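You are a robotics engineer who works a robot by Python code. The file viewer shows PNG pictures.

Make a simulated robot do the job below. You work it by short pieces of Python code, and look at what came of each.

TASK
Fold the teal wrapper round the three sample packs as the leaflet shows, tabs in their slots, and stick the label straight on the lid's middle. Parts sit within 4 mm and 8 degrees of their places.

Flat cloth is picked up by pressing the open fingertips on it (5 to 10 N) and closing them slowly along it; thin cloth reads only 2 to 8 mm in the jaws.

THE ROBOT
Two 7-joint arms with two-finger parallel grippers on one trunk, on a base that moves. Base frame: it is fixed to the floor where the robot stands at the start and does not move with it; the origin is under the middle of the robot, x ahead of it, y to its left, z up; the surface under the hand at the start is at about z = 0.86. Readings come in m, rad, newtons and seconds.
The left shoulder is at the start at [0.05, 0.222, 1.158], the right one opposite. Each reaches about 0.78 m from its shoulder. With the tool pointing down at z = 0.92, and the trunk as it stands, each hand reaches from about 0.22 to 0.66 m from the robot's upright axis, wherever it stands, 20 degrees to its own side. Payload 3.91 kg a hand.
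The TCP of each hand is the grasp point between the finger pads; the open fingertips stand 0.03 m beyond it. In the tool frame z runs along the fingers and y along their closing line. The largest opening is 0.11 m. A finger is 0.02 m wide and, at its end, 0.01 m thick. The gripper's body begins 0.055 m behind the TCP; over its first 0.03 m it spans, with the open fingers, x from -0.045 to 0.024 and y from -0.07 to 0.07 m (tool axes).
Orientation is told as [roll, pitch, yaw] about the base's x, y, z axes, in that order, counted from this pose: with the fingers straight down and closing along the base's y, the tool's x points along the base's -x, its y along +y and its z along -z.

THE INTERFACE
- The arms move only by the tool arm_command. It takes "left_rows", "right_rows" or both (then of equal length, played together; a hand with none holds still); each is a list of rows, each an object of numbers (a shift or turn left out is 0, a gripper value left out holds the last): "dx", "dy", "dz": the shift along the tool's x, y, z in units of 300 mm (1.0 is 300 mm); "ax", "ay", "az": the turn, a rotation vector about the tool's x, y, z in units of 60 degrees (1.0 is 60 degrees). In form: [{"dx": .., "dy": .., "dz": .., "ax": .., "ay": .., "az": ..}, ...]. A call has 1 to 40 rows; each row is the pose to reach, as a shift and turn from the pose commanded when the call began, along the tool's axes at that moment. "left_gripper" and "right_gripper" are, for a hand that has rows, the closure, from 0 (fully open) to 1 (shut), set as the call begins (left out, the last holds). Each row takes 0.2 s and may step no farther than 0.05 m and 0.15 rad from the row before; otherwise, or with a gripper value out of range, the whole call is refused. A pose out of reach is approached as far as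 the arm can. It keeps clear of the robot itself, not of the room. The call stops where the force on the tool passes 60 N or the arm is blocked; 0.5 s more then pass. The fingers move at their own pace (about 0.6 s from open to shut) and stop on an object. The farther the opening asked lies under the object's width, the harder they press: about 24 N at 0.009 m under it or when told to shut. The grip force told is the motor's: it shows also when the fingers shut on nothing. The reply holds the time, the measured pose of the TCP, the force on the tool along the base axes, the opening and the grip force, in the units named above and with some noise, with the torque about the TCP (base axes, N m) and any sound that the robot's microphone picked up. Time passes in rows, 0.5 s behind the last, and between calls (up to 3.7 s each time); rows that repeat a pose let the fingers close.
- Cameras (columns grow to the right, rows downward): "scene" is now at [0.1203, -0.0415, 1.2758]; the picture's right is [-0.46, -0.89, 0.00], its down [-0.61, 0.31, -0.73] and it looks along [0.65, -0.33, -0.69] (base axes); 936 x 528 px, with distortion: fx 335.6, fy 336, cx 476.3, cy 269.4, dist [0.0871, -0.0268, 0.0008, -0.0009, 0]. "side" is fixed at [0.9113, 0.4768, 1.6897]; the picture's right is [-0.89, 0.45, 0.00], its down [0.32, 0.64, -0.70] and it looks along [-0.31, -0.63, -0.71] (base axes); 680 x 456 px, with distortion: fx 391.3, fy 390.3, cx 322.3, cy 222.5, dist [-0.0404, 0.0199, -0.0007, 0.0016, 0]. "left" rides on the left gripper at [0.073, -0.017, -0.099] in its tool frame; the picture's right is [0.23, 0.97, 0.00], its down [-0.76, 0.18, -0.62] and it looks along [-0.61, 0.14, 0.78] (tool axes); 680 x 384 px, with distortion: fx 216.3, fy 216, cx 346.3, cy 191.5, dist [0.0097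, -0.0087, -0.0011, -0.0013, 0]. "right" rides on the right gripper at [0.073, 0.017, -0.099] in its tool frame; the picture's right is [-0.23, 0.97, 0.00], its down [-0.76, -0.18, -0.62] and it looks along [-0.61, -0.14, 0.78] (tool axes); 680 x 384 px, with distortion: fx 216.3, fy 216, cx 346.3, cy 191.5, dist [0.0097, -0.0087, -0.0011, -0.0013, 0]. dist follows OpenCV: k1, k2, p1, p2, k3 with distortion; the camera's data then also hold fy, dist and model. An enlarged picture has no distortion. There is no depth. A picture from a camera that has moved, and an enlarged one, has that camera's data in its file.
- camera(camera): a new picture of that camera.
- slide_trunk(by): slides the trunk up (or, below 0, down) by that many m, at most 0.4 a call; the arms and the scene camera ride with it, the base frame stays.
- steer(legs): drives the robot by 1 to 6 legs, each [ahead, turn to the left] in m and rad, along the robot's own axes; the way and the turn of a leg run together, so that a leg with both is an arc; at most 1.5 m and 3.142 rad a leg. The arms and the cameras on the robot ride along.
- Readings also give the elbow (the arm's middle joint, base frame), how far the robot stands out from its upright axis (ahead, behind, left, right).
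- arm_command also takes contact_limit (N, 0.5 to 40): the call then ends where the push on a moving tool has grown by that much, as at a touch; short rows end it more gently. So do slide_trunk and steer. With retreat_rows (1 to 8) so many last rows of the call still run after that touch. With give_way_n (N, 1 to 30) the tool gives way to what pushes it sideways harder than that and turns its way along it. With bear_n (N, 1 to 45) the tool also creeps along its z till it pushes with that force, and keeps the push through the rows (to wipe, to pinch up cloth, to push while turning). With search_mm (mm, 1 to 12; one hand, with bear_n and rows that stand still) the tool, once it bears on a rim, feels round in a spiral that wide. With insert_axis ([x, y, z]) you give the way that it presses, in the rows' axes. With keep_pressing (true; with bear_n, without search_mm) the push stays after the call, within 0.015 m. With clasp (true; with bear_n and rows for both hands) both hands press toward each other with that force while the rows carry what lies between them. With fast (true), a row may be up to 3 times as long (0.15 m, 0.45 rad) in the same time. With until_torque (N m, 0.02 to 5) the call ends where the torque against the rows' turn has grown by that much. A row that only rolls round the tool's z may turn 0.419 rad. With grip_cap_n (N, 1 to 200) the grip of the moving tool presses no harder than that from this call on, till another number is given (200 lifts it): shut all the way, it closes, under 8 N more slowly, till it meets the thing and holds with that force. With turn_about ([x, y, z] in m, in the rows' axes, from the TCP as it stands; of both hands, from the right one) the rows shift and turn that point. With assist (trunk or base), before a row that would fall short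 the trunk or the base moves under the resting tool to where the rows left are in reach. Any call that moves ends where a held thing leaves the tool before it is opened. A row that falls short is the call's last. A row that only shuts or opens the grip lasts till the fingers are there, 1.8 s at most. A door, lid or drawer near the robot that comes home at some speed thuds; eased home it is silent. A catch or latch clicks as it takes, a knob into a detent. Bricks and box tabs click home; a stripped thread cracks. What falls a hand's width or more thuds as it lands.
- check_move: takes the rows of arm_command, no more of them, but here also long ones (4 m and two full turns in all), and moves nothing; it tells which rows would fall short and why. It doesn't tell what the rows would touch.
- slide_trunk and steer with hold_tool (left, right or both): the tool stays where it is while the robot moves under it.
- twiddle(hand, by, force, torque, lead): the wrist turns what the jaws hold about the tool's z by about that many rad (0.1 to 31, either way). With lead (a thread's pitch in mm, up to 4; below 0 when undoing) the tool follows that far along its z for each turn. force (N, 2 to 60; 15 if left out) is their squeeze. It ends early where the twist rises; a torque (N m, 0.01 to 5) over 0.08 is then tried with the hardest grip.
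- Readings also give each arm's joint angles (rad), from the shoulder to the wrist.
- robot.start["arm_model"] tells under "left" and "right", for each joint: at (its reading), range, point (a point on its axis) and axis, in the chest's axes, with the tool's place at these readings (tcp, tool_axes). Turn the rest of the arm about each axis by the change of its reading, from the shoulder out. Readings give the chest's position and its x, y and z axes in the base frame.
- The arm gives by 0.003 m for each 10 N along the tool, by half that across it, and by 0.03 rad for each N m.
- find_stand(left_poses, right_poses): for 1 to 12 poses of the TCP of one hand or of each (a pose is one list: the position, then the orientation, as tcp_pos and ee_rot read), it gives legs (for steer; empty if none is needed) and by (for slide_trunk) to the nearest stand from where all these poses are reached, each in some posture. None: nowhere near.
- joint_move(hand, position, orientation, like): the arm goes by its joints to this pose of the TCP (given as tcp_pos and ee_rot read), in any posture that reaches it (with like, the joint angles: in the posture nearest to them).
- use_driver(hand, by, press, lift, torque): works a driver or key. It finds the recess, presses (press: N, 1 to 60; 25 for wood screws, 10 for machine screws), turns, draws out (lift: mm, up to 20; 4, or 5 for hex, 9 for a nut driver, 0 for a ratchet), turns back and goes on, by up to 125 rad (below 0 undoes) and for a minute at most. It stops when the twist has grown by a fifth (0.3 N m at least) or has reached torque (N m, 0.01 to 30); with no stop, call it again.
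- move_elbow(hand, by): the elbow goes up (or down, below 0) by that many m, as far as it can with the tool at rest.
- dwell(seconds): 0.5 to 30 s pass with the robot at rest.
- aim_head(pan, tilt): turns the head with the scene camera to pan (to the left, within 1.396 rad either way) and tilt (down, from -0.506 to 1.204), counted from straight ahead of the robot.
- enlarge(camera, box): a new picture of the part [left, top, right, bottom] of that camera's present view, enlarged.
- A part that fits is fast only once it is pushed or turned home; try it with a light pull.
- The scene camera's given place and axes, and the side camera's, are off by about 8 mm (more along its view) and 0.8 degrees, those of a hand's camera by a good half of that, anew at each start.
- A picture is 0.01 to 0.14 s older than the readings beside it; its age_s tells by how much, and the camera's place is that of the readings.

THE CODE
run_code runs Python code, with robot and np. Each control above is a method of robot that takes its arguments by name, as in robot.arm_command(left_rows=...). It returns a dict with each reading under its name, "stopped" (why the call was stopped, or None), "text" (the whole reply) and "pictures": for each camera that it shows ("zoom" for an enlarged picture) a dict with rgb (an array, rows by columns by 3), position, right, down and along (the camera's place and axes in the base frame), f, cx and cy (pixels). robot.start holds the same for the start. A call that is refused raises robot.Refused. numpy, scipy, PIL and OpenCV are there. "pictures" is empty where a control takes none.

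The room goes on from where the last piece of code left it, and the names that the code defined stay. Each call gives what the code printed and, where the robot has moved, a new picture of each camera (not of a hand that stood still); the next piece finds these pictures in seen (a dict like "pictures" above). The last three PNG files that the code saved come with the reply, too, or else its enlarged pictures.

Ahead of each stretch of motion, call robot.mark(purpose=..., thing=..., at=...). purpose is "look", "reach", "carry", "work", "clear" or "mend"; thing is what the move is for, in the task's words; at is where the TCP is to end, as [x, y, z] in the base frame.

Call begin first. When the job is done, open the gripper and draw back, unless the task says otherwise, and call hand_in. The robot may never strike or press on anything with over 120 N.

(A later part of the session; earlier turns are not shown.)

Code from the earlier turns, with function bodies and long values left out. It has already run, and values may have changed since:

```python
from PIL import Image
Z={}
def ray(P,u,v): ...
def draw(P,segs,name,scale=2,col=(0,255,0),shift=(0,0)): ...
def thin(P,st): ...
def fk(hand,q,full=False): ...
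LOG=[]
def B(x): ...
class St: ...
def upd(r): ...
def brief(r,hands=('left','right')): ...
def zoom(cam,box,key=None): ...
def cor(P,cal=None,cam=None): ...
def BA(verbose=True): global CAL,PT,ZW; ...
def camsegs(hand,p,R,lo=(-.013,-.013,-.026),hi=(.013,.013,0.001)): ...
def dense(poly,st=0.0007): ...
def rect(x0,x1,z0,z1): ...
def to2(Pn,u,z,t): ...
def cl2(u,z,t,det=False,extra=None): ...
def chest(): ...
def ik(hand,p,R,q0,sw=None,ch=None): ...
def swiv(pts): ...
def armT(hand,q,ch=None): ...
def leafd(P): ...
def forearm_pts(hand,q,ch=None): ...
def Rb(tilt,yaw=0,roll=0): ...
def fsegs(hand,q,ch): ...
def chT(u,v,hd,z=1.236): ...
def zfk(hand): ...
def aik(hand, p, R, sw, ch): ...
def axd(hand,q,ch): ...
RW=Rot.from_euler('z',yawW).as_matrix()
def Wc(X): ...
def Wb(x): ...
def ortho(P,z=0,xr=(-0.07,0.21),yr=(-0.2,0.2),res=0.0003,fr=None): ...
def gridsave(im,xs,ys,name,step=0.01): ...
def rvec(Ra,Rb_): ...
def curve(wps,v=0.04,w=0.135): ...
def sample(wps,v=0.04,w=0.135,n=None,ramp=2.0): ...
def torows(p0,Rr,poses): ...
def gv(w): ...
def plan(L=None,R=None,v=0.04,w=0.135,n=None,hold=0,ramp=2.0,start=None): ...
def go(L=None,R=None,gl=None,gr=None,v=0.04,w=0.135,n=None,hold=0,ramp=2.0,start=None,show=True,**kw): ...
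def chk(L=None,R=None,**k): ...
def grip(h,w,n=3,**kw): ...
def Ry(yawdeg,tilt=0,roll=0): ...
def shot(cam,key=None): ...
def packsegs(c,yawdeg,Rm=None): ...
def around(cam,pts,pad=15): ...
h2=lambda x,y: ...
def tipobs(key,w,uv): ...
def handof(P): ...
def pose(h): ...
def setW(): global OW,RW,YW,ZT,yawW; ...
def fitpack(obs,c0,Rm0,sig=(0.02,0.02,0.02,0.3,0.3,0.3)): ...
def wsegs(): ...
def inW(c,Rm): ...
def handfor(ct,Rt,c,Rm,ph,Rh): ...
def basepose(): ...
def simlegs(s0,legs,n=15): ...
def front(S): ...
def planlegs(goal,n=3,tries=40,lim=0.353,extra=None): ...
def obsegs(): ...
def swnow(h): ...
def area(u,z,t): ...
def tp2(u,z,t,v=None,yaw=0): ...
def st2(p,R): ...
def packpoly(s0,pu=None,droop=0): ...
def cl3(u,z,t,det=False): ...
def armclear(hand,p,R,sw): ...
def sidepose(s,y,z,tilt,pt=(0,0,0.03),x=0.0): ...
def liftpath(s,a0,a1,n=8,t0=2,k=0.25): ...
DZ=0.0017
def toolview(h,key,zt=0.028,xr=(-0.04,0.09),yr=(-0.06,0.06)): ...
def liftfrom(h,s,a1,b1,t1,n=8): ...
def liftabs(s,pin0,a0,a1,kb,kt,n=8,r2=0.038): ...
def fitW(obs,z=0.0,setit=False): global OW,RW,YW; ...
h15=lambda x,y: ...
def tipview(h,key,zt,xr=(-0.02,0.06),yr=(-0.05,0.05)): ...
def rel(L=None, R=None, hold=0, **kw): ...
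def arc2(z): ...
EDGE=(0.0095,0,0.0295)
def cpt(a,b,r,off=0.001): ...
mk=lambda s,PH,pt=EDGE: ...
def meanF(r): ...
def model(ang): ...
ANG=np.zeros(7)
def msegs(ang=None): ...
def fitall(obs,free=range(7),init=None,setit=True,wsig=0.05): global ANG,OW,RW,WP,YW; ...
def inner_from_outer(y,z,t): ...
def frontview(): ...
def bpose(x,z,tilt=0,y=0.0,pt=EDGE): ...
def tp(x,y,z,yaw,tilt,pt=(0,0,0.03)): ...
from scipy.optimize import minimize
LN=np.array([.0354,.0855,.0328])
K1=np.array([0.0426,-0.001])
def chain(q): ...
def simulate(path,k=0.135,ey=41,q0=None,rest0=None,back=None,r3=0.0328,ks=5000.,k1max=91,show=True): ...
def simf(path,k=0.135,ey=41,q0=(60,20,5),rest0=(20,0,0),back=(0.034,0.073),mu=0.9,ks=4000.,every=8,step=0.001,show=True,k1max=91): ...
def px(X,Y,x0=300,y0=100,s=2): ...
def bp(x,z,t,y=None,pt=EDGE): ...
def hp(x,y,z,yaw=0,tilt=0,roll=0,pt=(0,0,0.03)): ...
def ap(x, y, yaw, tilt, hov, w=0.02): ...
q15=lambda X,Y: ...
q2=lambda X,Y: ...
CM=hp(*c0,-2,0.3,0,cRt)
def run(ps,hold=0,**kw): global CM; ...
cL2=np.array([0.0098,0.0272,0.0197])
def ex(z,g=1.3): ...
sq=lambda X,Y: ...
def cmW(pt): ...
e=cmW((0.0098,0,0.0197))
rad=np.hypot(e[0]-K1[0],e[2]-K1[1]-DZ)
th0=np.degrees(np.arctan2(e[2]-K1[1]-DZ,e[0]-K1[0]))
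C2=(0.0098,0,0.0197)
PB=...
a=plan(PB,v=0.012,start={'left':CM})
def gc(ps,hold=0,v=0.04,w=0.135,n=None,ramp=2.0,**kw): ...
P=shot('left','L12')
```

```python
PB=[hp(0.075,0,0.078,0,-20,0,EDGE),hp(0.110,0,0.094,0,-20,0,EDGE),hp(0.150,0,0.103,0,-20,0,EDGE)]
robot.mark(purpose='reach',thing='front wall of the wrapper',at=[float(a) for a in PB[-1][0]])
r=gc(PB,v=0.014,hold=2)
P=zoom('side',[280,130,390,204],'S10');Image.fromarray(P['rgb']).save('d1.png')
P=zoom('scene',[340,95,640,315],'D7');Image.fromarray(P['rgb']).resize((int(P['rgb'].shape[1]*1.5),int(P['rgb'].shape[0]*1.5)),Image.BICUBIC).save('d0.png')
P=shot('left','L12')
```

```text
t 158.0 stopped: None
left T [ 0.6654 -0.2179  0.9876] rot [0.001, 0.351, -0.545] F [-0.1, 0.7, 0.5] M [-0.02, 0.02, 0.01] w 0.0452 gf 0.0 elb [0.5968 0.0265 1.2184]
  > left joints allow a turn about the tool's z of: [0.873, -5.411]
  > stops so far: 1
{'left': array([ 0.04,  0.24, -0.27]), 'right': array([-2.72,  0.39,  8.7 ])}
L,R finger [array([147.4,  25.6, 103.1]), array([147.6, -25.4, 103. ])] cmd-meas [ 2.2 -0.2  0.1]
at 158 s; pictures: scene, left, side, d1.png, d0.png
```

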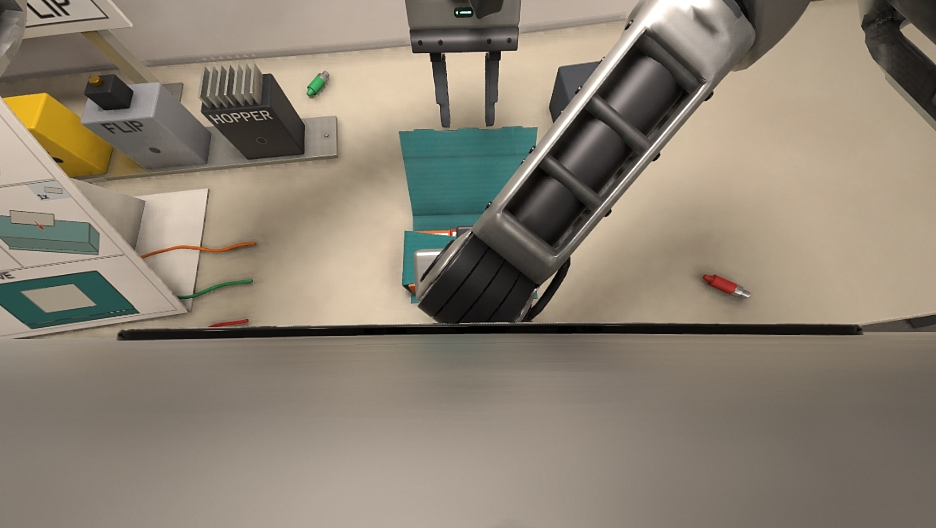

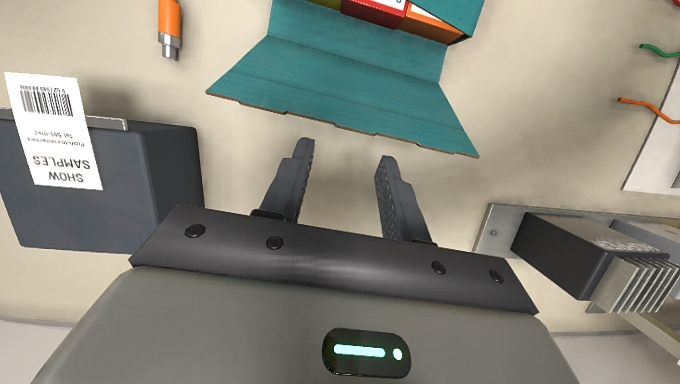

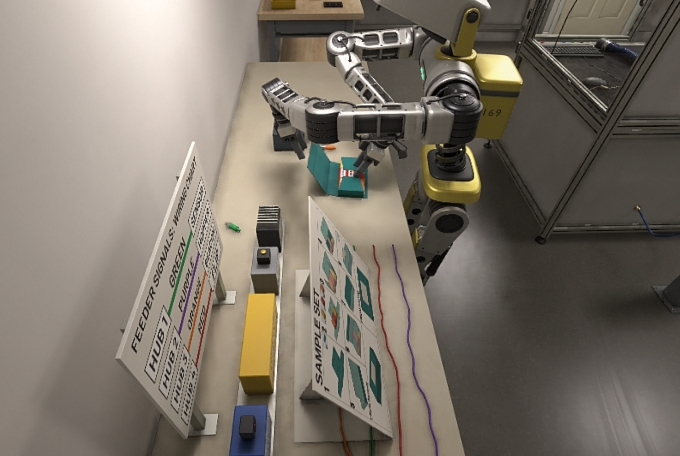

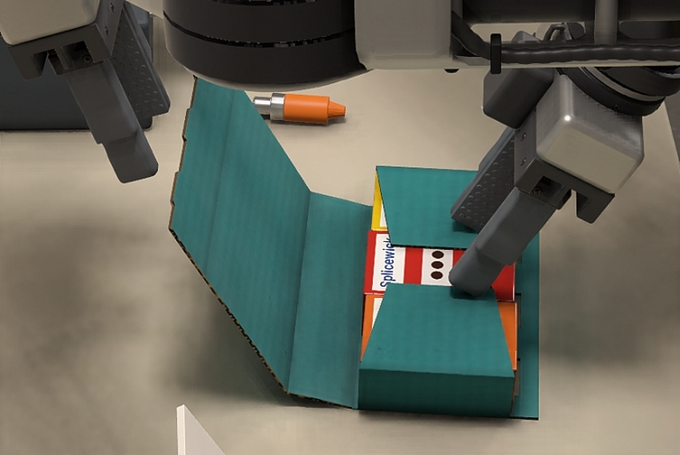

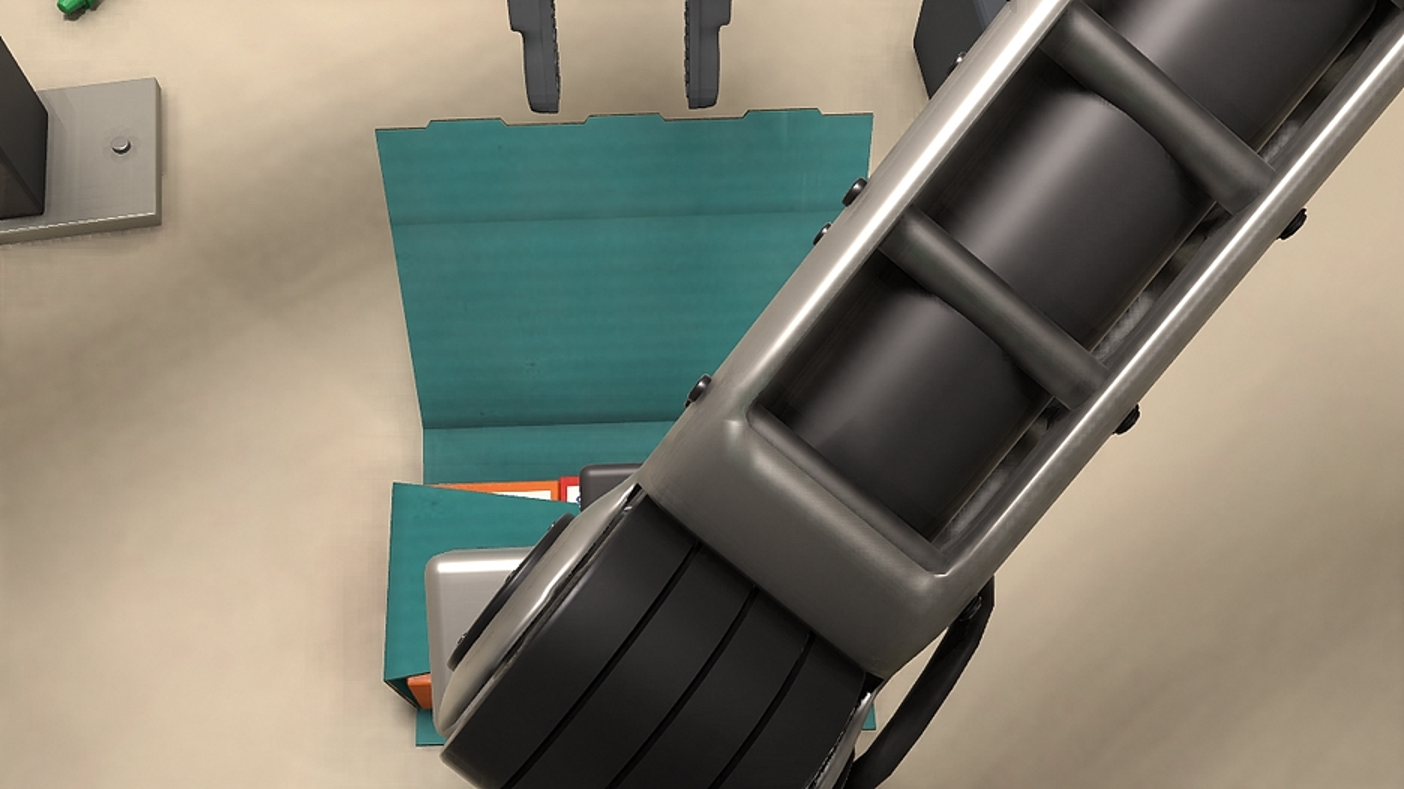

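```python
fitall({'D7':{'frontL':q15(416,744),'frontR':q15(875,728),'k3L':q15(375,129),'k3R':q15(873,114),'k1L':q15(423,429),'k2L':q15(391,224),'cLfo':q15(385,681)},
        'S10':{'k1L':sq(290,391),'k3L':sq(173,229),'k2L':sq(207,279),'k1R':sq(311,192),'frontL':sq(538,417),'k0L':sq(358,408)},
        'L12':{'k1R':(267,35),'k1L':(440,82),'k3R':(205.5,91.5),'k3L':(479,155)}},free=[0,4,5,6],init={4:10,5:50,6:3})
print(chain(np.radians(ANG[4:]))*1e3)
# edge as the hand camera sees it, by its known length
Pc=cor(Z['L12']);o,d1=ray(Pc,205.5,92.5);_,d2=ray(Pc,479,156);ey_=RW[:,1]
A_=np.stack([d2,-d1],1);s=np.linalg.lstsq(A_,ey_*0.1732,rcond=None)[0];print(Wc(o+d1*s[1])*1e3,Wc(o+d2*s[0])*1e3)
ph,Rh=handof(Z['L12']);print('tip',Wc(ph+Rh@[0,0,.03])*1e3)
```

```text
shift [ -9.6 -12.3] yaw 1.8 ang [81.7 98.4 98.9 79.4 13.5 46.4  1.6] res [0.3, 1.6, 1.9, 0.5, -0.2, 2.3, 0.6, 1.0, 0.1, 0.8, -0.7, 0.4, 0.1, 0.8, -0.5, 1.5, -0.0, -0.7, -1.3, -2.6, 0.9, -0.6, 3.0, 1.3, -3.8, -0.2, 0.1, 0.5, -0.6, 2.6, -0.1, 0.8, 2.1, 3.2]
[[ 42.6     -1.    ]
 [ 77.025    7.2512]
 [119.8896  81.2301]
 [135.5328 110.0594]]
[134.7951 -87.3965 108.8243] [133.6616  85.7961 108.7948]
tip [156.3359  -0.5659  99.2024]
at 158 s; pictures: none, as the robot has not moved
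```

```python
def Eh(q,rest,k):
    d=q-rest;ey=np.radians(12)+rest*2/3
    return np.where(d<ey,.5*k*d*d,.5*k*ey*ey+k*ey*(d-ey)+.5*.4*k*(d-ey)**2).sum()
def resth(q,rest): return np.maximum(rest,0.6*(q-np.radians(12)))
def sim2(path,q0,rest0,k=0.12,ks=2500.,r3=0.0328):
    q=np.radians(q0);rest=np.radians(rest0)
    for tgt,tl in path:
        def parts(q):
            P=chain(q);E=Eh(q,rest,k)+(0.85*LN*(P[1:,1]+P[:-1,1])/2).sum()+.5*2e4*(np.minimum(P[:,1]+0.001,0)**2).sum()
            tip=P[2]+(P[3]-P[2])*r3/LN[2];F=ks*(np.array(tgt)-tip);return E+.5*F@F/ks,F
        q=minimize(lambda x:parts(x)[0]*1e3,q,method='BFGS',options=dict(gtol=1e-6)).x;rest=resth(q,rest);F=parts(q)[1];d=np.degrees(np.arctan2(F[1],-F[0]))
        print((np.array(tgt)*1e3).round(1),'q',np.degrees(q).round(0),'phi',np.degrees(q.sum()).round(),'rest',np.degrees(rest).round(0),'|F|',np.hypot(*F).round(1),'dir',d.round(),'vs finger',(d+90+tl).round())
KP=[((6,62,3),-20),((0,67,10),-18),((0,73,28),-15),((0,74,52),-12),((0,70,78),-9),((0,62,103),-5),((0,54,124),-2),((0,48,139),0)]
path=[(chain(np.radians([a,L_-a,c]))[3],tl) for (a,L_,c),tl in KP]
sim2(path,ANG[4:],[16,49,2])
```

```text
[131.8 107.9] q [ 7. 54.  5.] phi 66.0 rest [16. 49.  2.] |F| 1.0 dir -56.0 vs finger 14.0
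[118.8 109.7] q [ 1. 65. 11.] phi 77.0 rest [16. 49.  2.] |F| 2.0 dir -61.0 vs finger 11.0
[ 96.7 113. ] q [ 1. 72. 27.] phi 100.0 rest [16. 49.  9.] |F| 2.3 dir -70.0 vs finger 5.0
[ 82.3 107.7] q [ 1. 73. 51.] phi 125.0 rest [16. 49. 23.] |F| 2.3 dir -76.0 vs finger 2.0
[79.4 96.7] q [-0. 70. 76.] phi 146.0 rest [16. 49. 38.] |F| 2.6 dir -79.0 vs finger 2.0
[86.5 83. ] q [ -0.  62. 101.] phi 163.0 rest [16. 49. 53.] |F| 3.0 dir -78.0 vs finger 7.0
[95.5 69.3] q [ -0.  54. 121.] phi 175.0 rest [16. 49. 66.] |F| 3.6 dir -73.0 vs finger 15.0
[102.7  58.5] q [ -0.  47. 135.] phi 183.0 rest [16. 49. 74.] |F| 4.3 dir -68.0 vs finger 22.0
at 158 s; pictures: none, as the robot has not moved
```

```python
C3=(-0.001,0,0.03)
PB=[hp(0.158,0,0.112,0,-20,0,C3),hp(0.148,0,0.121,0,-20,0,C3),hp(0.138,0,0.119,0,-20,0,C3),hp(0.1345,0,0.111,0,-20,0,C3)]
PF=[hp(p[0],0,p[1]+0.001,0,tl,0,C3) for p,tl in path]
a=sample([CM]+PB,0.012,0.135,None,1.5)+sample([PB[-1]]+PF[:5],0.008,0.1,None,1.0)
print(len(a),robot.check_move(left_rows=torows(*CM,a+PF[5:]))['text'])
robot.mark(purpose='work',thing='front wall of the wrapper',at=[float(x) for x in PF[-1][0]])
r=run(a,hold=2)
P=zoom('side',[280,130,390,204],'S10');Image.fromarray(P['rgb']).save('d1.png')
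P=zoom('left',[200,60,500,230],'L11');Image.fromarray(P['rgb']).save('d0.png')
```

```text
16 every row is in reach
t 161.7 stopped: None
left T [ 0.5853 -0.2083  1.0082] rot [0.009, 0.136, -0.545] F [5.6, 1.5, 48.7] M [0.47, -0.5, -0.09] w 0.0457 gf 0.5 elb [0.5976 0.0676 1.2524]
  > left joints allow a turn about the tool's z of: [1.222, -5.236]
  > stops so far: 1
{'left': array([ 3.66,  5.32, 48.46]), 'right': array([-0.22, -0.44,  8.95])}
L,R finger [array([ 72.3,  25.6, 120.2]), array([ 72.3, -25.4, 119.8])] cmd-meas [ -2.8   0.1 -20.4]
at 162 s; pictures: scene, left, side, d1.png, d0.png
```

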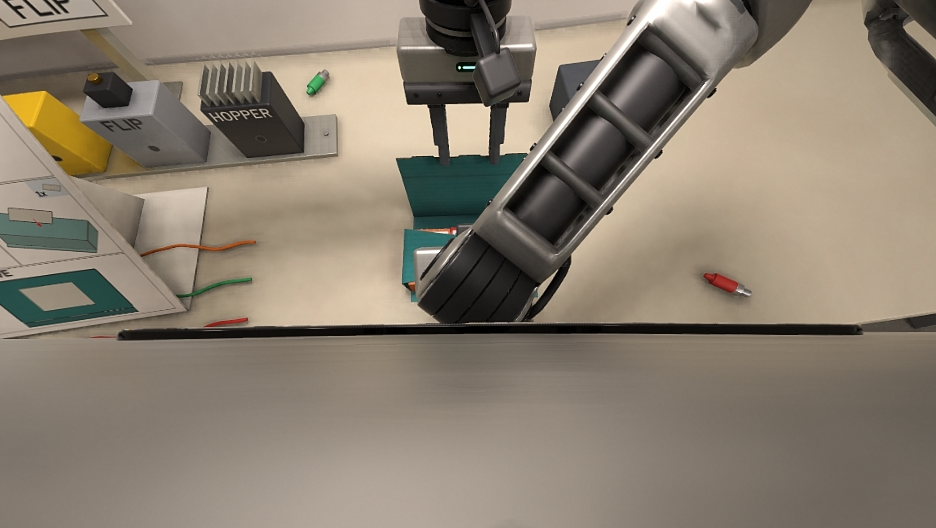

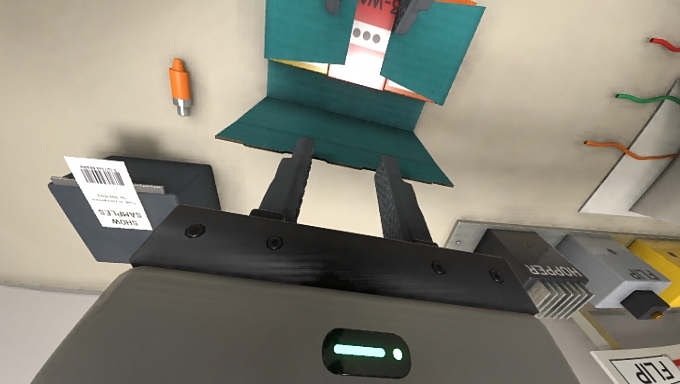

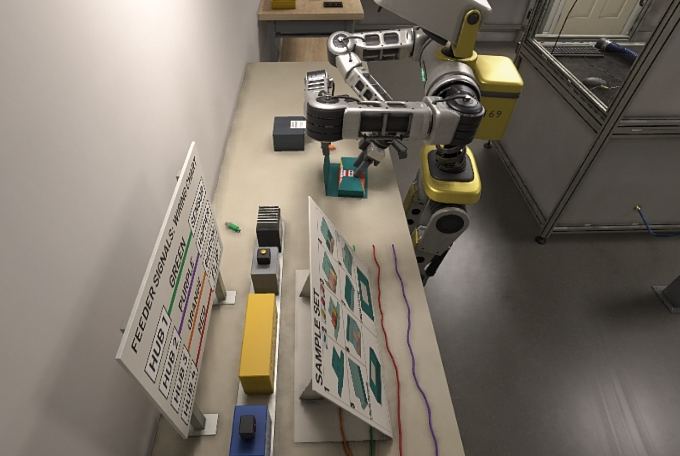

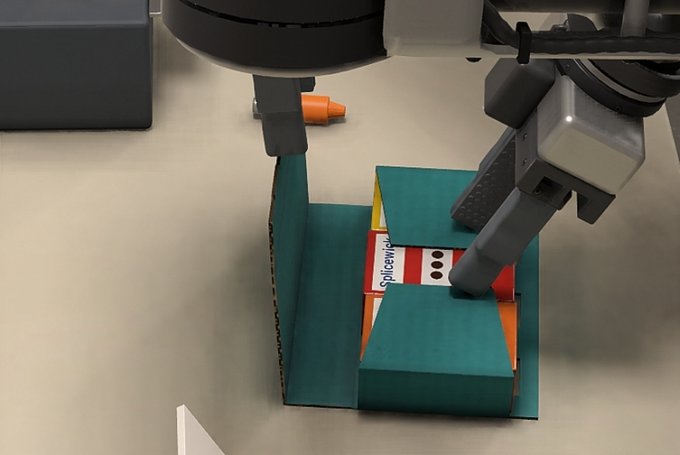

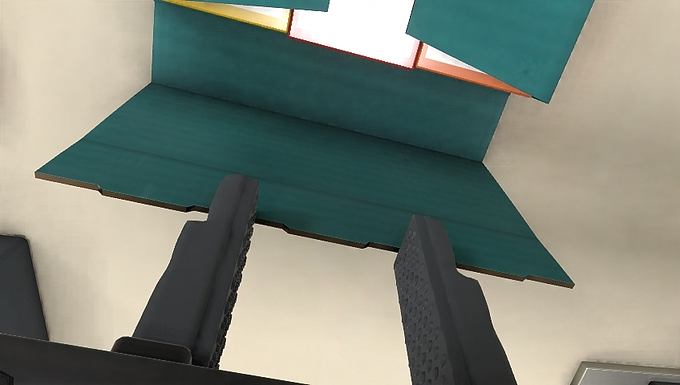

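```python
fitall({'S10':{'k1L':sq(285,403),'k3Lo':sq(268,224),'k2Lo':sq(274,275),'k1R':sq(309,203),'frontL':sq(538,417),'k0L':sq(358,408)},
        'L11':{'k1R':(152,82),'k1L':(483,161),'k3R':(35,172),'k3L':(574,285),'k2R':(81,139),'k2L':(536,239)}},free=[4,5,6],init={4:0,5:90,6:-5},wsig=0.002)
print(chain(np.radians(ANG[4:]))*1e3)
Pc=cor(Z['L11']);o,d1=ray(Pc,35,175);_,d2=ray(Pc,574,287);s=np.linalg.lstsq(np.stack([d2,-d1],1),RW[:,1]*0.1732,rcond=None)[0]
ph,Rh=handof(Z['L11']);print('edge ends in tool',Rh.T@(o+d1*s[1]-ph)*1e3,Rh.T@(o+d2*s[0]-ph)*1e3);print('tip',Wc(ph+Rh@[0,0,.03])*1e3,'cmd',cmW(C3)*1e3)
print(LOG[-1]['text'][-400:])
```

```text
shift [ -9.2 -12.4] yaw 1.83 ang [81.7 98.4 98.9 79.4 -1.3 86.7  1.5] res [2.1, 2.4, 0.1, 0.0, -2.6, 2.2, 0.4, 1.1, 2.5, 1.0, -4.3, -0.5, -2.0, -0.1, -0.8, 0.4, -1.5, 0.9, 0.5, -0.8, -1.6, -0.3, 2.9, -0.1]
[[ 42.6     -1.    ]
 [ 77.9902  -1.8317]
 [ 84.9372  83.3856]
 [ 86.7427 116.1358]]
edge ends in tool [ -4.9295 -86.5528  30.6623] [-5.3788 86.6409 31.9848]
tip [ 81.6104   0.2692 118.1772] cmd [79.1063  0.1324 97.7251]
[0.3152, -0.5943, 1.2124]
left joints allow a turn about the tool's z of: [1.222, -5.236]
trunk travel left (down, up): [-0.475, 0.007]
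robot x, y, heading: [0.1328, -0.2487, -0.58]
stands out: [0.434, 0.293, 0.343, 0.293]
chest position: [0.1277, -0.2437, 1.232]
chest axes: [[0.839, -0.5441, 0.0029], [0.5441, 0.839, -0.0004], [-0.0023, 0.0019, 1.0]]
head pan, tilt: [-0.002, 1.182]
stops so far: 1
at 162 s; pictures: none, as the robot has not moved
```

```python
C4=(-0.005,0,0.03);e=cmW(C4);print(e*1e3)
sim2([((0.0865,z),-9) for z in(0.1165,0.118,0.120,0.122,0.124,0.126)],[0,87,-1],[16,49,2])
robot.mark(purpose='mend',thing='front wall of the wrapper',at=[float(x) for x in hp(0.0845,0,0.1225,0,-9,0,C4)[0]])
r=gc([hp(0.0845,0,0.1225,0,-9,0,C4)],n=4,hold=3)
P=zoom('side',[300,140,370,200],'S10');Image.fromarray(P['rgb']).save('d1.png')
P=zoom('left',[200,60,500,230],'L11');Image.fromarray(P['rgb']).save('d0.png')
```

```text
[83.057   0.1303 97.0993]
[ 86.5 116.5] q [ 5. 74. 26.] phi 105.0 rest [16. 49.  9.] |F| 2.2 dir -73.0 vs finger 8.0
[ 86.5 118. ] q [ 6. 73. 24.] phi 103.0 rest [16. 49.  9.] |F| 2.0 dir -73.0 vs finger 8.0
[ 86.5 120. ] q [ 9. 71. 22.] phi 101.0 rest [16. 49.  9.] |F| 1.8 dir -73.0 vs finger 8.0
[ 86.5 122. ] q [11. 69. 20.] phi 100.0 rest [16. 49.  9.] |F| 1.5 dir -72.0 vs finger 9.0
[ 86.5 124. ] q [14. 66. 17.] phi 98.0 rest [16. 49.  9.] |F| 1.2 dir -70.0 vs finger 11.0
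[ 86.5 126. ] q [17. 64. 15.] phi 96.0 rest [16. 49.  9.] |F| 0.9 dir -68.0 vs finger 13.0
t 163.8 stopped: None
left T [ 0.5816 -0.2088  1.0128] rot [0.001, 0.155, -0.547] F [1.1, -0.5, 2.1] M [-0.02, -0.05, -0.03] w 0.045 gf 0.0 elb [0.5979 0.0705 1.2474]
  > left joints allow a turn about the tool's z of: [1.222, -5.236]
  > stops so far: 1
{'left': array([0.32, 0.31, 1.5 ]), 'right': array([-2.66,  0.07,  7.05])}
L,R finger [array([ 71.3,  24.9, 124.6]), array([ 71.2, -26.1, 124.6])] cmd-meas [-1.3  0.6  0.7]
at 164 s; pictures: scene, left, side, d1.png, d0.png
```

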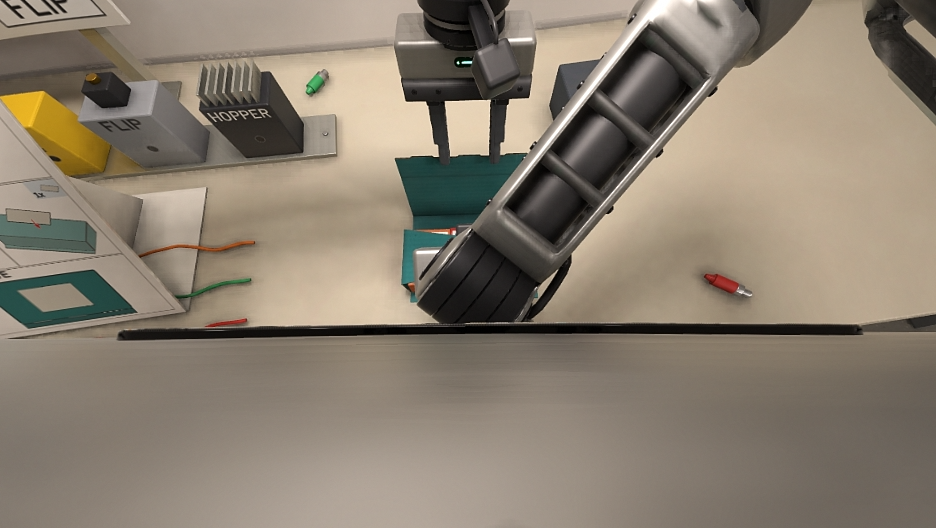

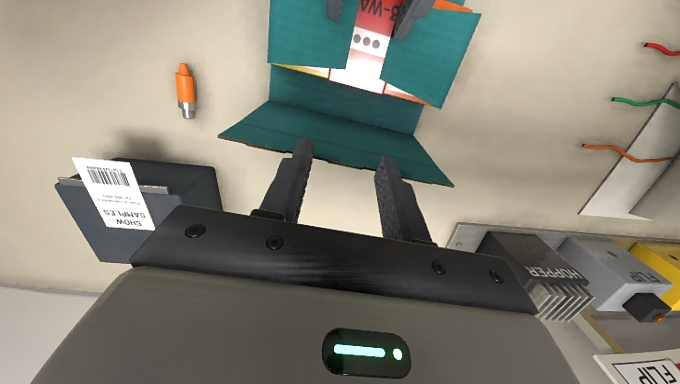

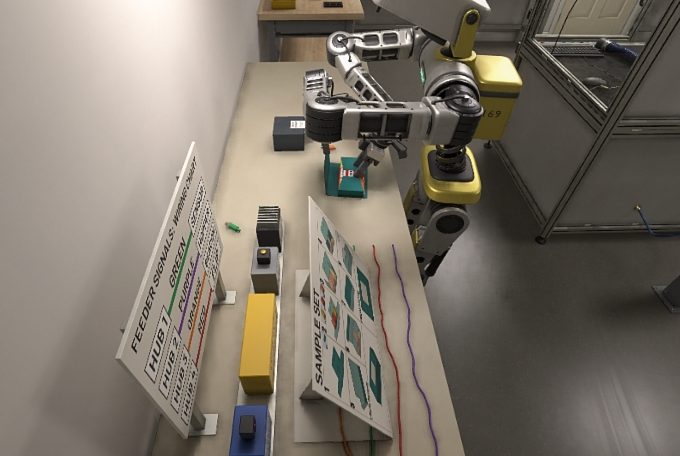

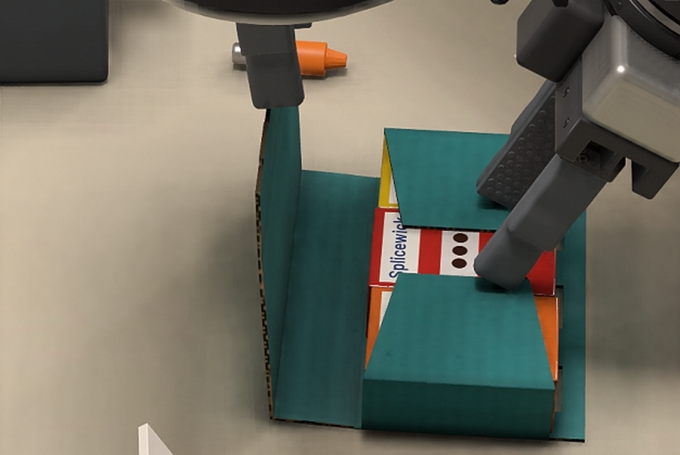

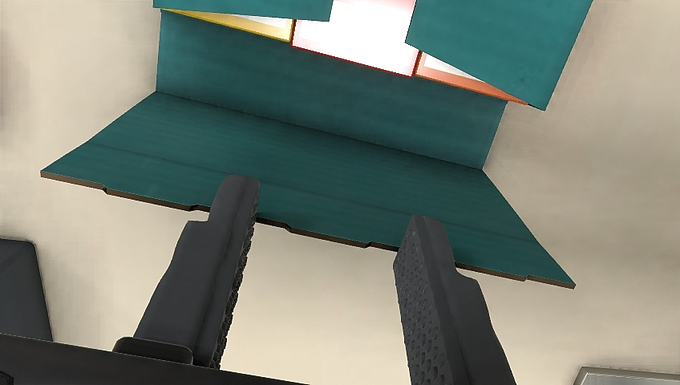

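```python
ps=[hp(x,0,z,0,tl,0,C4) for x,z,tl in((0.0825,0.1222,-4),(0.0795,0.1215,2),(0.0775,0.1205,7),(0.0765,0.1185,8),(0.0755,0.116,8),(0.0745,0.113,7),(0.074,0.110,5))]
print(robot.check_move(left_rows=torows(*CM,ps))['text'])
robot.mark(purpose='work',thing='front wall of the wrapper',at=[float(x) for x in PF[-1][0]])
r=run(ps,hold=2,contact_limit=16)
P=zoom('side',[300,140,370,200],'S10');Image.fromarray(P['rgb']).save('d1.png')
P=zoom('left',[200,60,500,230],'L11');Image.fromarray(P['rgb']).save('d0.png')
```

```text
left hand would fall short: row 3, 4, 5, 6, 7 (row 3: the arm would meet the other arm; short by 0.004 m and 0.07 rad; the last pose is in reach with the trunk moved by -0.05 m; with assist the robot looks for a place from which the rows are in reach)
t 164.7 stopped: None
left T [ 0.5685 -0.2075  1.011 ] rot [-0.004, -0.057, -0.546] F [0.0, 0.0, 2.3] M [0.01, -0.09, -0.04] w 0.045 gf 0.0 elb [0.5928 0.0726 1.2698]
  > left hand out of reach, approached as far as the arm can: row 3 (row 3: the arm would meet the other arm; short by 0.004 m and 0.07 rad)
  > left joints allow a turn about the tool's z of: [1.396, 0.0]
  > stops so far: 1
{}
L,R finger [array([ 63.2,  24.3, 119. ]), array([ 63.1, -26.7, 119.1])] cmd-meas [-4.8  1.2 -9.6]
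at 165 s; pictures: scene, left, side, d1.png, d0.png
```

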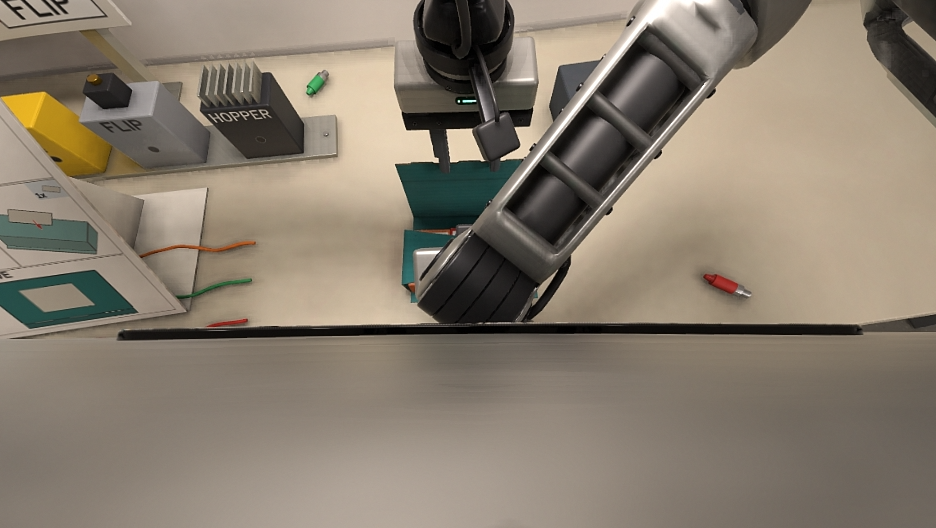

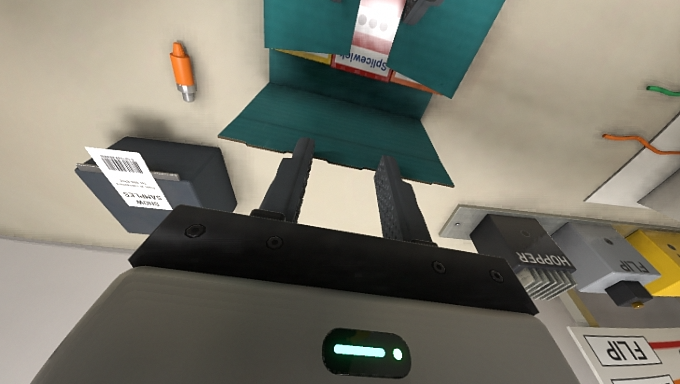

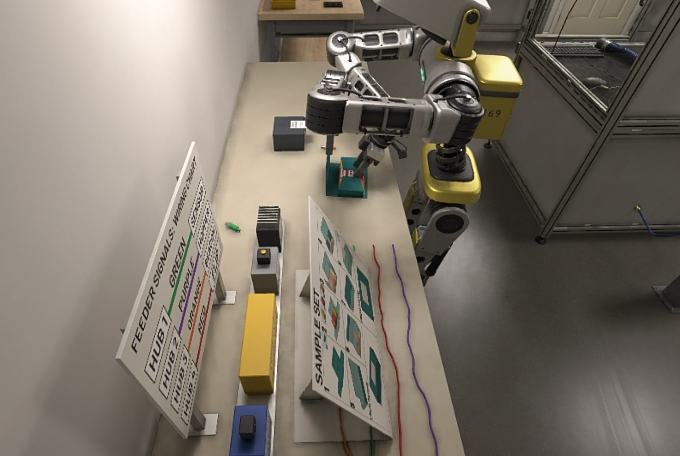

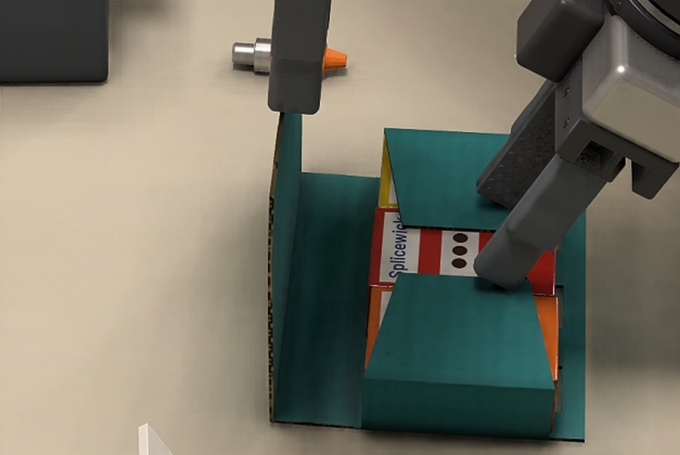

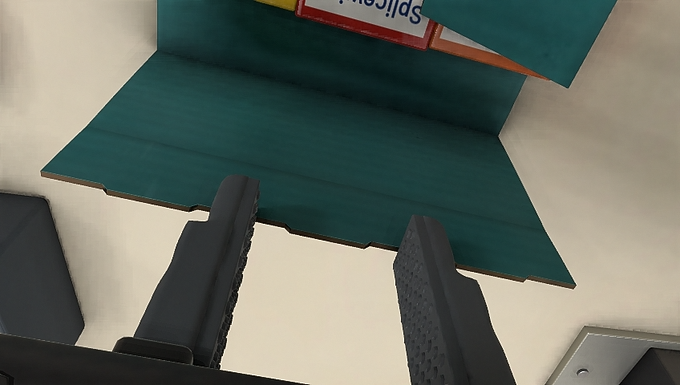

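```python
def ony(P,u,v,y):
    o,d=ray(P,u,v);o=Wc(o);d=RW.T@d;return o+d*(y-o[1])/d[1]
def trace(key,rows,side,y,c0,c1):
    P=Z[key];im=P['rgb'].astype(float);g=im[...,0];out=[]
    for v in rows:
        ln=g[v,c0:c1];dk=np.where(ln<0.5*(ln.max()+ln.min()))[0]
        i=dk[0] if side<0 else dk[-1];j=i+side
        if j<3 or j>len(ln)-4: continue
        hi=ln[j+2*side];lo=ln[i-2*side];m=(hi+lo)/2;seg=ln[[i-2*side,i-side,i,j,j+side,j+2*side]];u=i-2*side+side*np.interp(m,np.maximum.accumulate(seg),np.arange(6))
        out.append(ony(cor(P),c0+u,v,y))
    return np.array(out)
for rows,side,y,c0,c1 in((range(58,168,2),-1,-0.0866,20,200),(range(142,282,2),1,0.0866,470,600)):
    X=trace('L11',rows,side,y,c0,c1);zt=X[:,2].max();lo=X[X[:,2]<zt-0.037];hi=X[X[:,2]>zt-0.029]
    a1=np.degrees(np.arctan(np.polyfit(lo[:,2],lo[:,0],1)[0]));a2=np.degrees(np.arctan(np.polyfit(hi[:,2],hi[:,0],1)[0]));print('lid',90-a1,'wall',90-a2,'k3',a1-a2,(X[[0,-1]]*1e3).round(1).tolist())
pl,Rl=pose('left');print(Wc(pl+Rl@np.array(C4))*1e3,swnow('right'))
```

```text
lid 89.09844457373451 wall 91.53406804306847 k3 2.4356234693339633 [[76.0, -86.6, 14.2], [76.3, -86.6, 115.5]]
lid 89.09964988728937 wall 91.4471711569538 k3 2.347521269664427 [[78.2, 86.6, 4.1], [78.6, 86.6, 113.2]]
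[ 77.9232  -1.2593 119.4062] -76.40283752252635
at 165 s; pictures: none, as the robot has not moved
```

```python
CM=(pl,Rl);e=cmW(C4)
ps=[hp(e[0]+dx,e[1],e[2]+dz,0,tl,0,C4) for dx,dz,tl in((0,-0.0015,3),(0,-0.003,3),(0,-0.005,2.5),(0,-0.008,1.5),(0,-0.011,0))]
t=robot.check_move(left_rows=torows(*CM,ps))['text'];print(t)
if t.startswith('every'):
    r=run(ps,hold=2,contact_limit=22)
    P=zoom('side',[300,140,370,200],'S10');Image.fromarray(P['rgb']).save('d1.png')
    P=zoom('left',[200,60,500,230],'L11');Image.fromarray(P['rgb']).save('d0.png')
```

```text
every row is in reach
t 166.3 stopped: None
left T [ 0.5728 -0.2092  0.9999] rot [0.005, -0.006, -0.541] F [0.2, -0.1, 3.8] M [0.05, -0.06, -0.03] w 0.045 gf 0.0 elb [0.5954 0.0692 1.2585]
  > left joints allow a turn about the tool's z of: [1.396, -4.538]
  > stops so far: 1
{'left': array([ 0.57, -0.27,  3.54]), 'right': array([-1.68,  0.08,  8.51])}
L,R finger [array([ 65.2,  25.3, 111.3]), array([ 65.6, -25.7, 111.1])] cmd-meas [-2.1 -1.  -2.3]
at 166 s; pictures: scene, left, side, d1.png, d0.png
```

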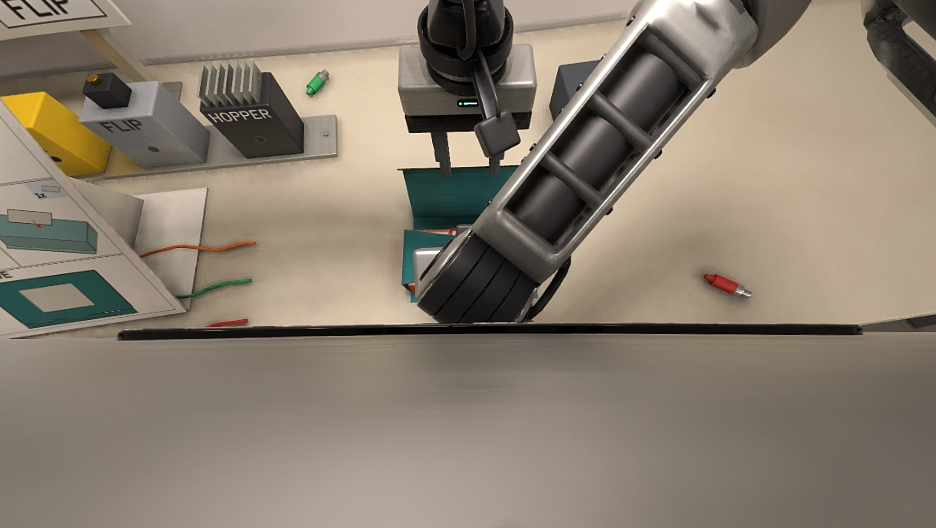

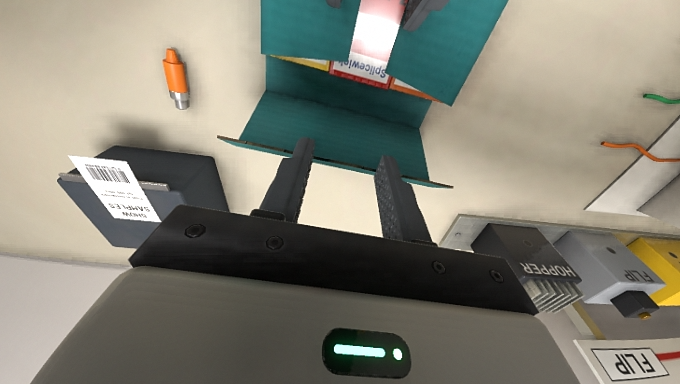

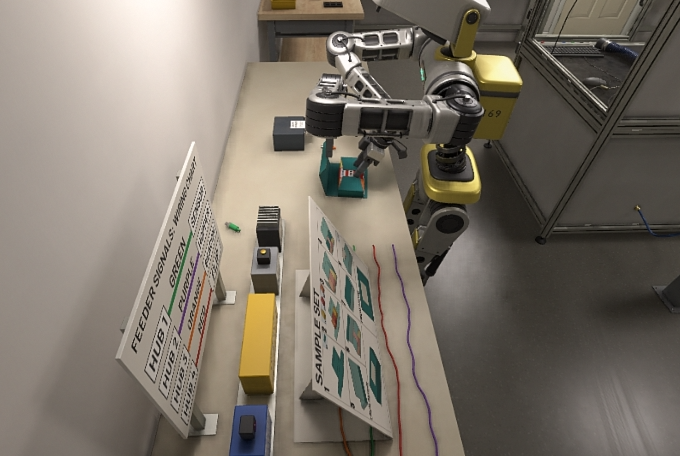

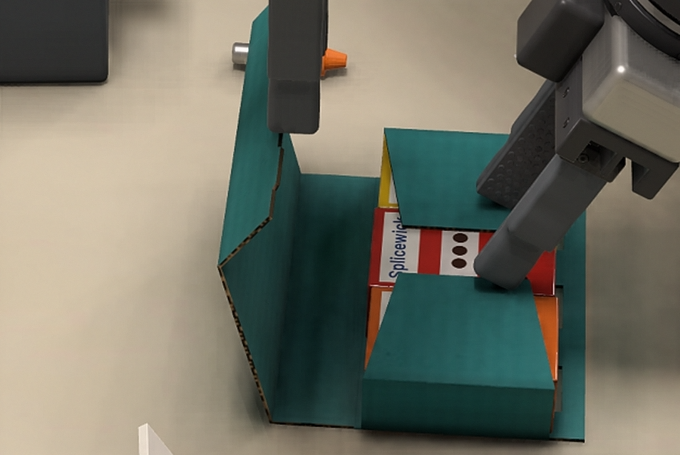

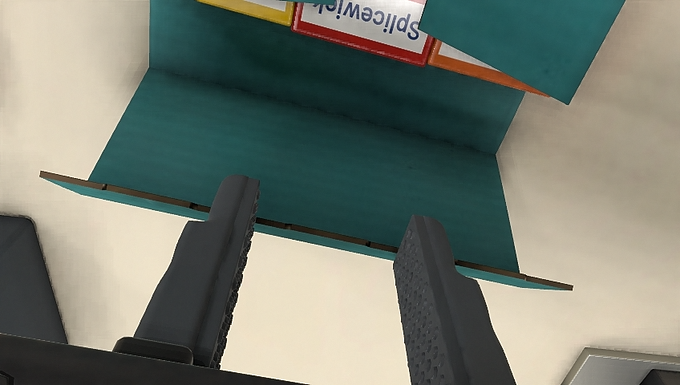

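```python
PF=[hp(x,e[1],z,0,tl,0,C4) for x,z,tl in((0.0785,0.097,-3),(0.085,0.083,-4),(0.0938,0.0695,-2),(0.101,0.0585,0))]
a=sample([CM]+PF,0.007,0.1,None,1.5)
t=robot.check_move(left_rows=torows(*CM,a))['text'];print(t)
if t.startswith('every'):
    r=run(a,hold=2)
    P=zoom('side',[290,140,370,200],'S10');Image.fromarray(P['rgb']).save('d1.png')
    P=zoom('left',[200,60,500,230],'L11');Image.fromarray(P['rgb']).save('d0.png')
```

```text
every row is in reach
t 168.8 stopped: None
left T [ 0.5936 -0.2106  0.9502] rot [0.0, 0.003, -0.542] F [0.8, 0.1, 1.9] M [0.02, -0.07, -0.02] w 0.045 gf 0.2 elb [0.6008 0.0645 1.23  ]
  > left joints allow a turn about the tool's z of: [1.396, -4.538]
  > stops so far: 1
{'left': array([0.9 , 0.03, 1.9 ]), 'right': array([-2.22,  0.15,  8.31])}
L,R finger [array([84.9, 24. , 59.3]), array([ 85.1, -27. ,  59.3])] cmd-meas [ 1.2  0.2 -0.3]
at 169 s; pictures: scene, left, side, d1.png, d0.png
```

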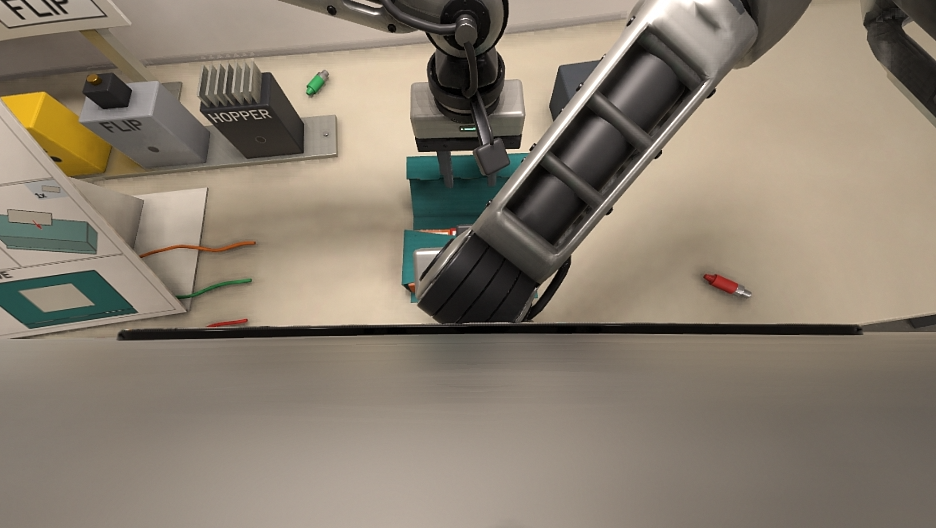

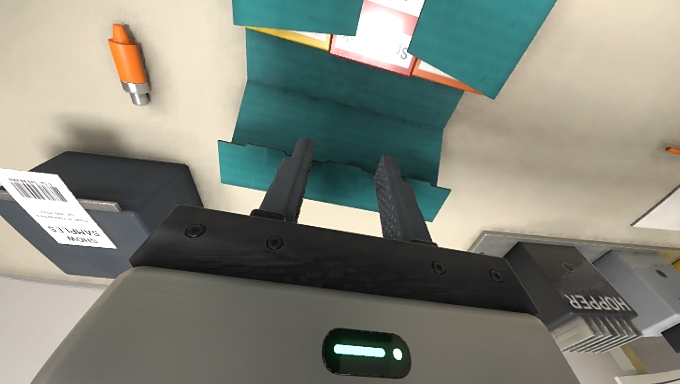

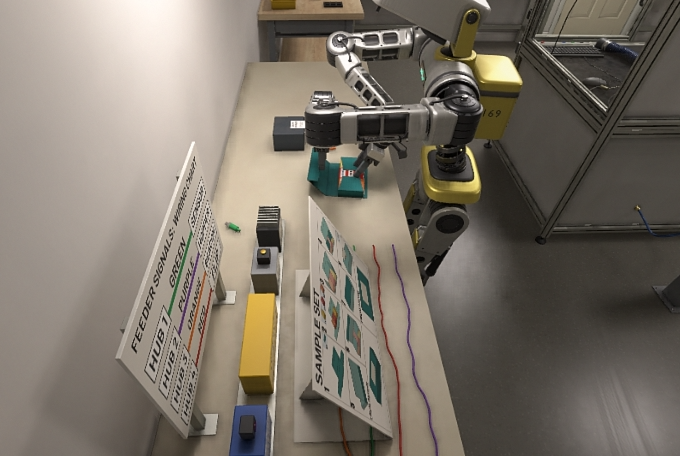

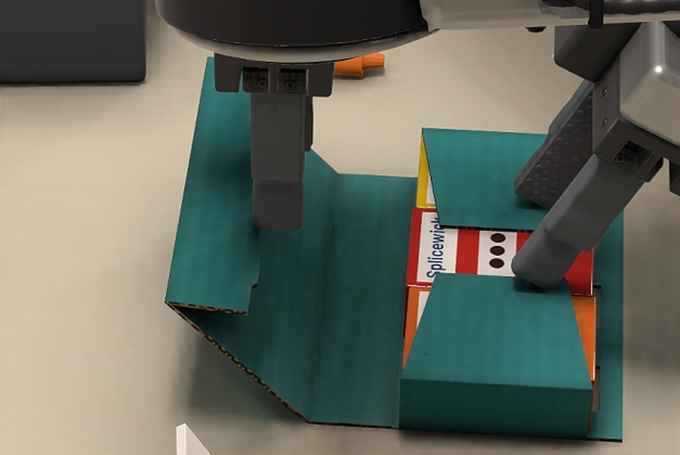

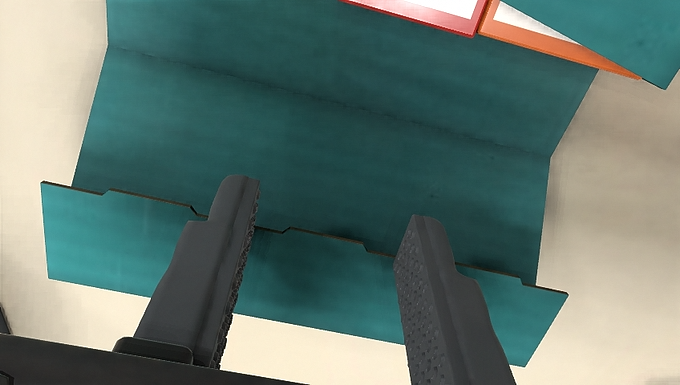

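```python
PB=[hp(x,e[1],z,0,tl,0,C4) for x,z,tl in((0.097,0.075,-2),(0.094,0.097,-6),(0.100,0.118,-11),(0.130,0.124,-18),(0.158,0.105,-23))]
a=sample([CM]+PB,0.014,0.12,None,1.5)
t=robot.check_move(left_rows=torows(*CM,a))['text'];print(t)
if t.startswith('every'):
    robot.mark(purpose='reach',thing='back wall and lid of the wrapper',at=[float(x) for x in PB[-1][0]])
    r=run(a,hold=0)
    P=zoom('side',[290,140,370,200],'S10');Image.fromarray(P['rgb']).save('d1.png')
    P=zoom('left',[170,0,520,200],'L11');Image.fromarray(P['rgb']).save('d0.png')
```

```text
every row is in reach
t 172.3 stopped: None
left T [ 0.6654 -0.2179  0.996 ] rot [0.001, 0.405, -0.545] F [0.5, -0.7, -0.4] M [0.01, 0.01, 0.04] w 0.045 gf 0.0 elb [0.6007 0.0227 1.2167]
  > left joints allow a turn about the tool's z of: [0.873, -5.411]
  > stops so far: 1
{}
L,R finger [array([145.8,  24.6, 112.6]), array([145.8, -26.4, 112.6])] cmd-meas [-1.3 -0.4 -1.3]
at 172 s; pictures: scene, left, side, d1.png, d0.png
```

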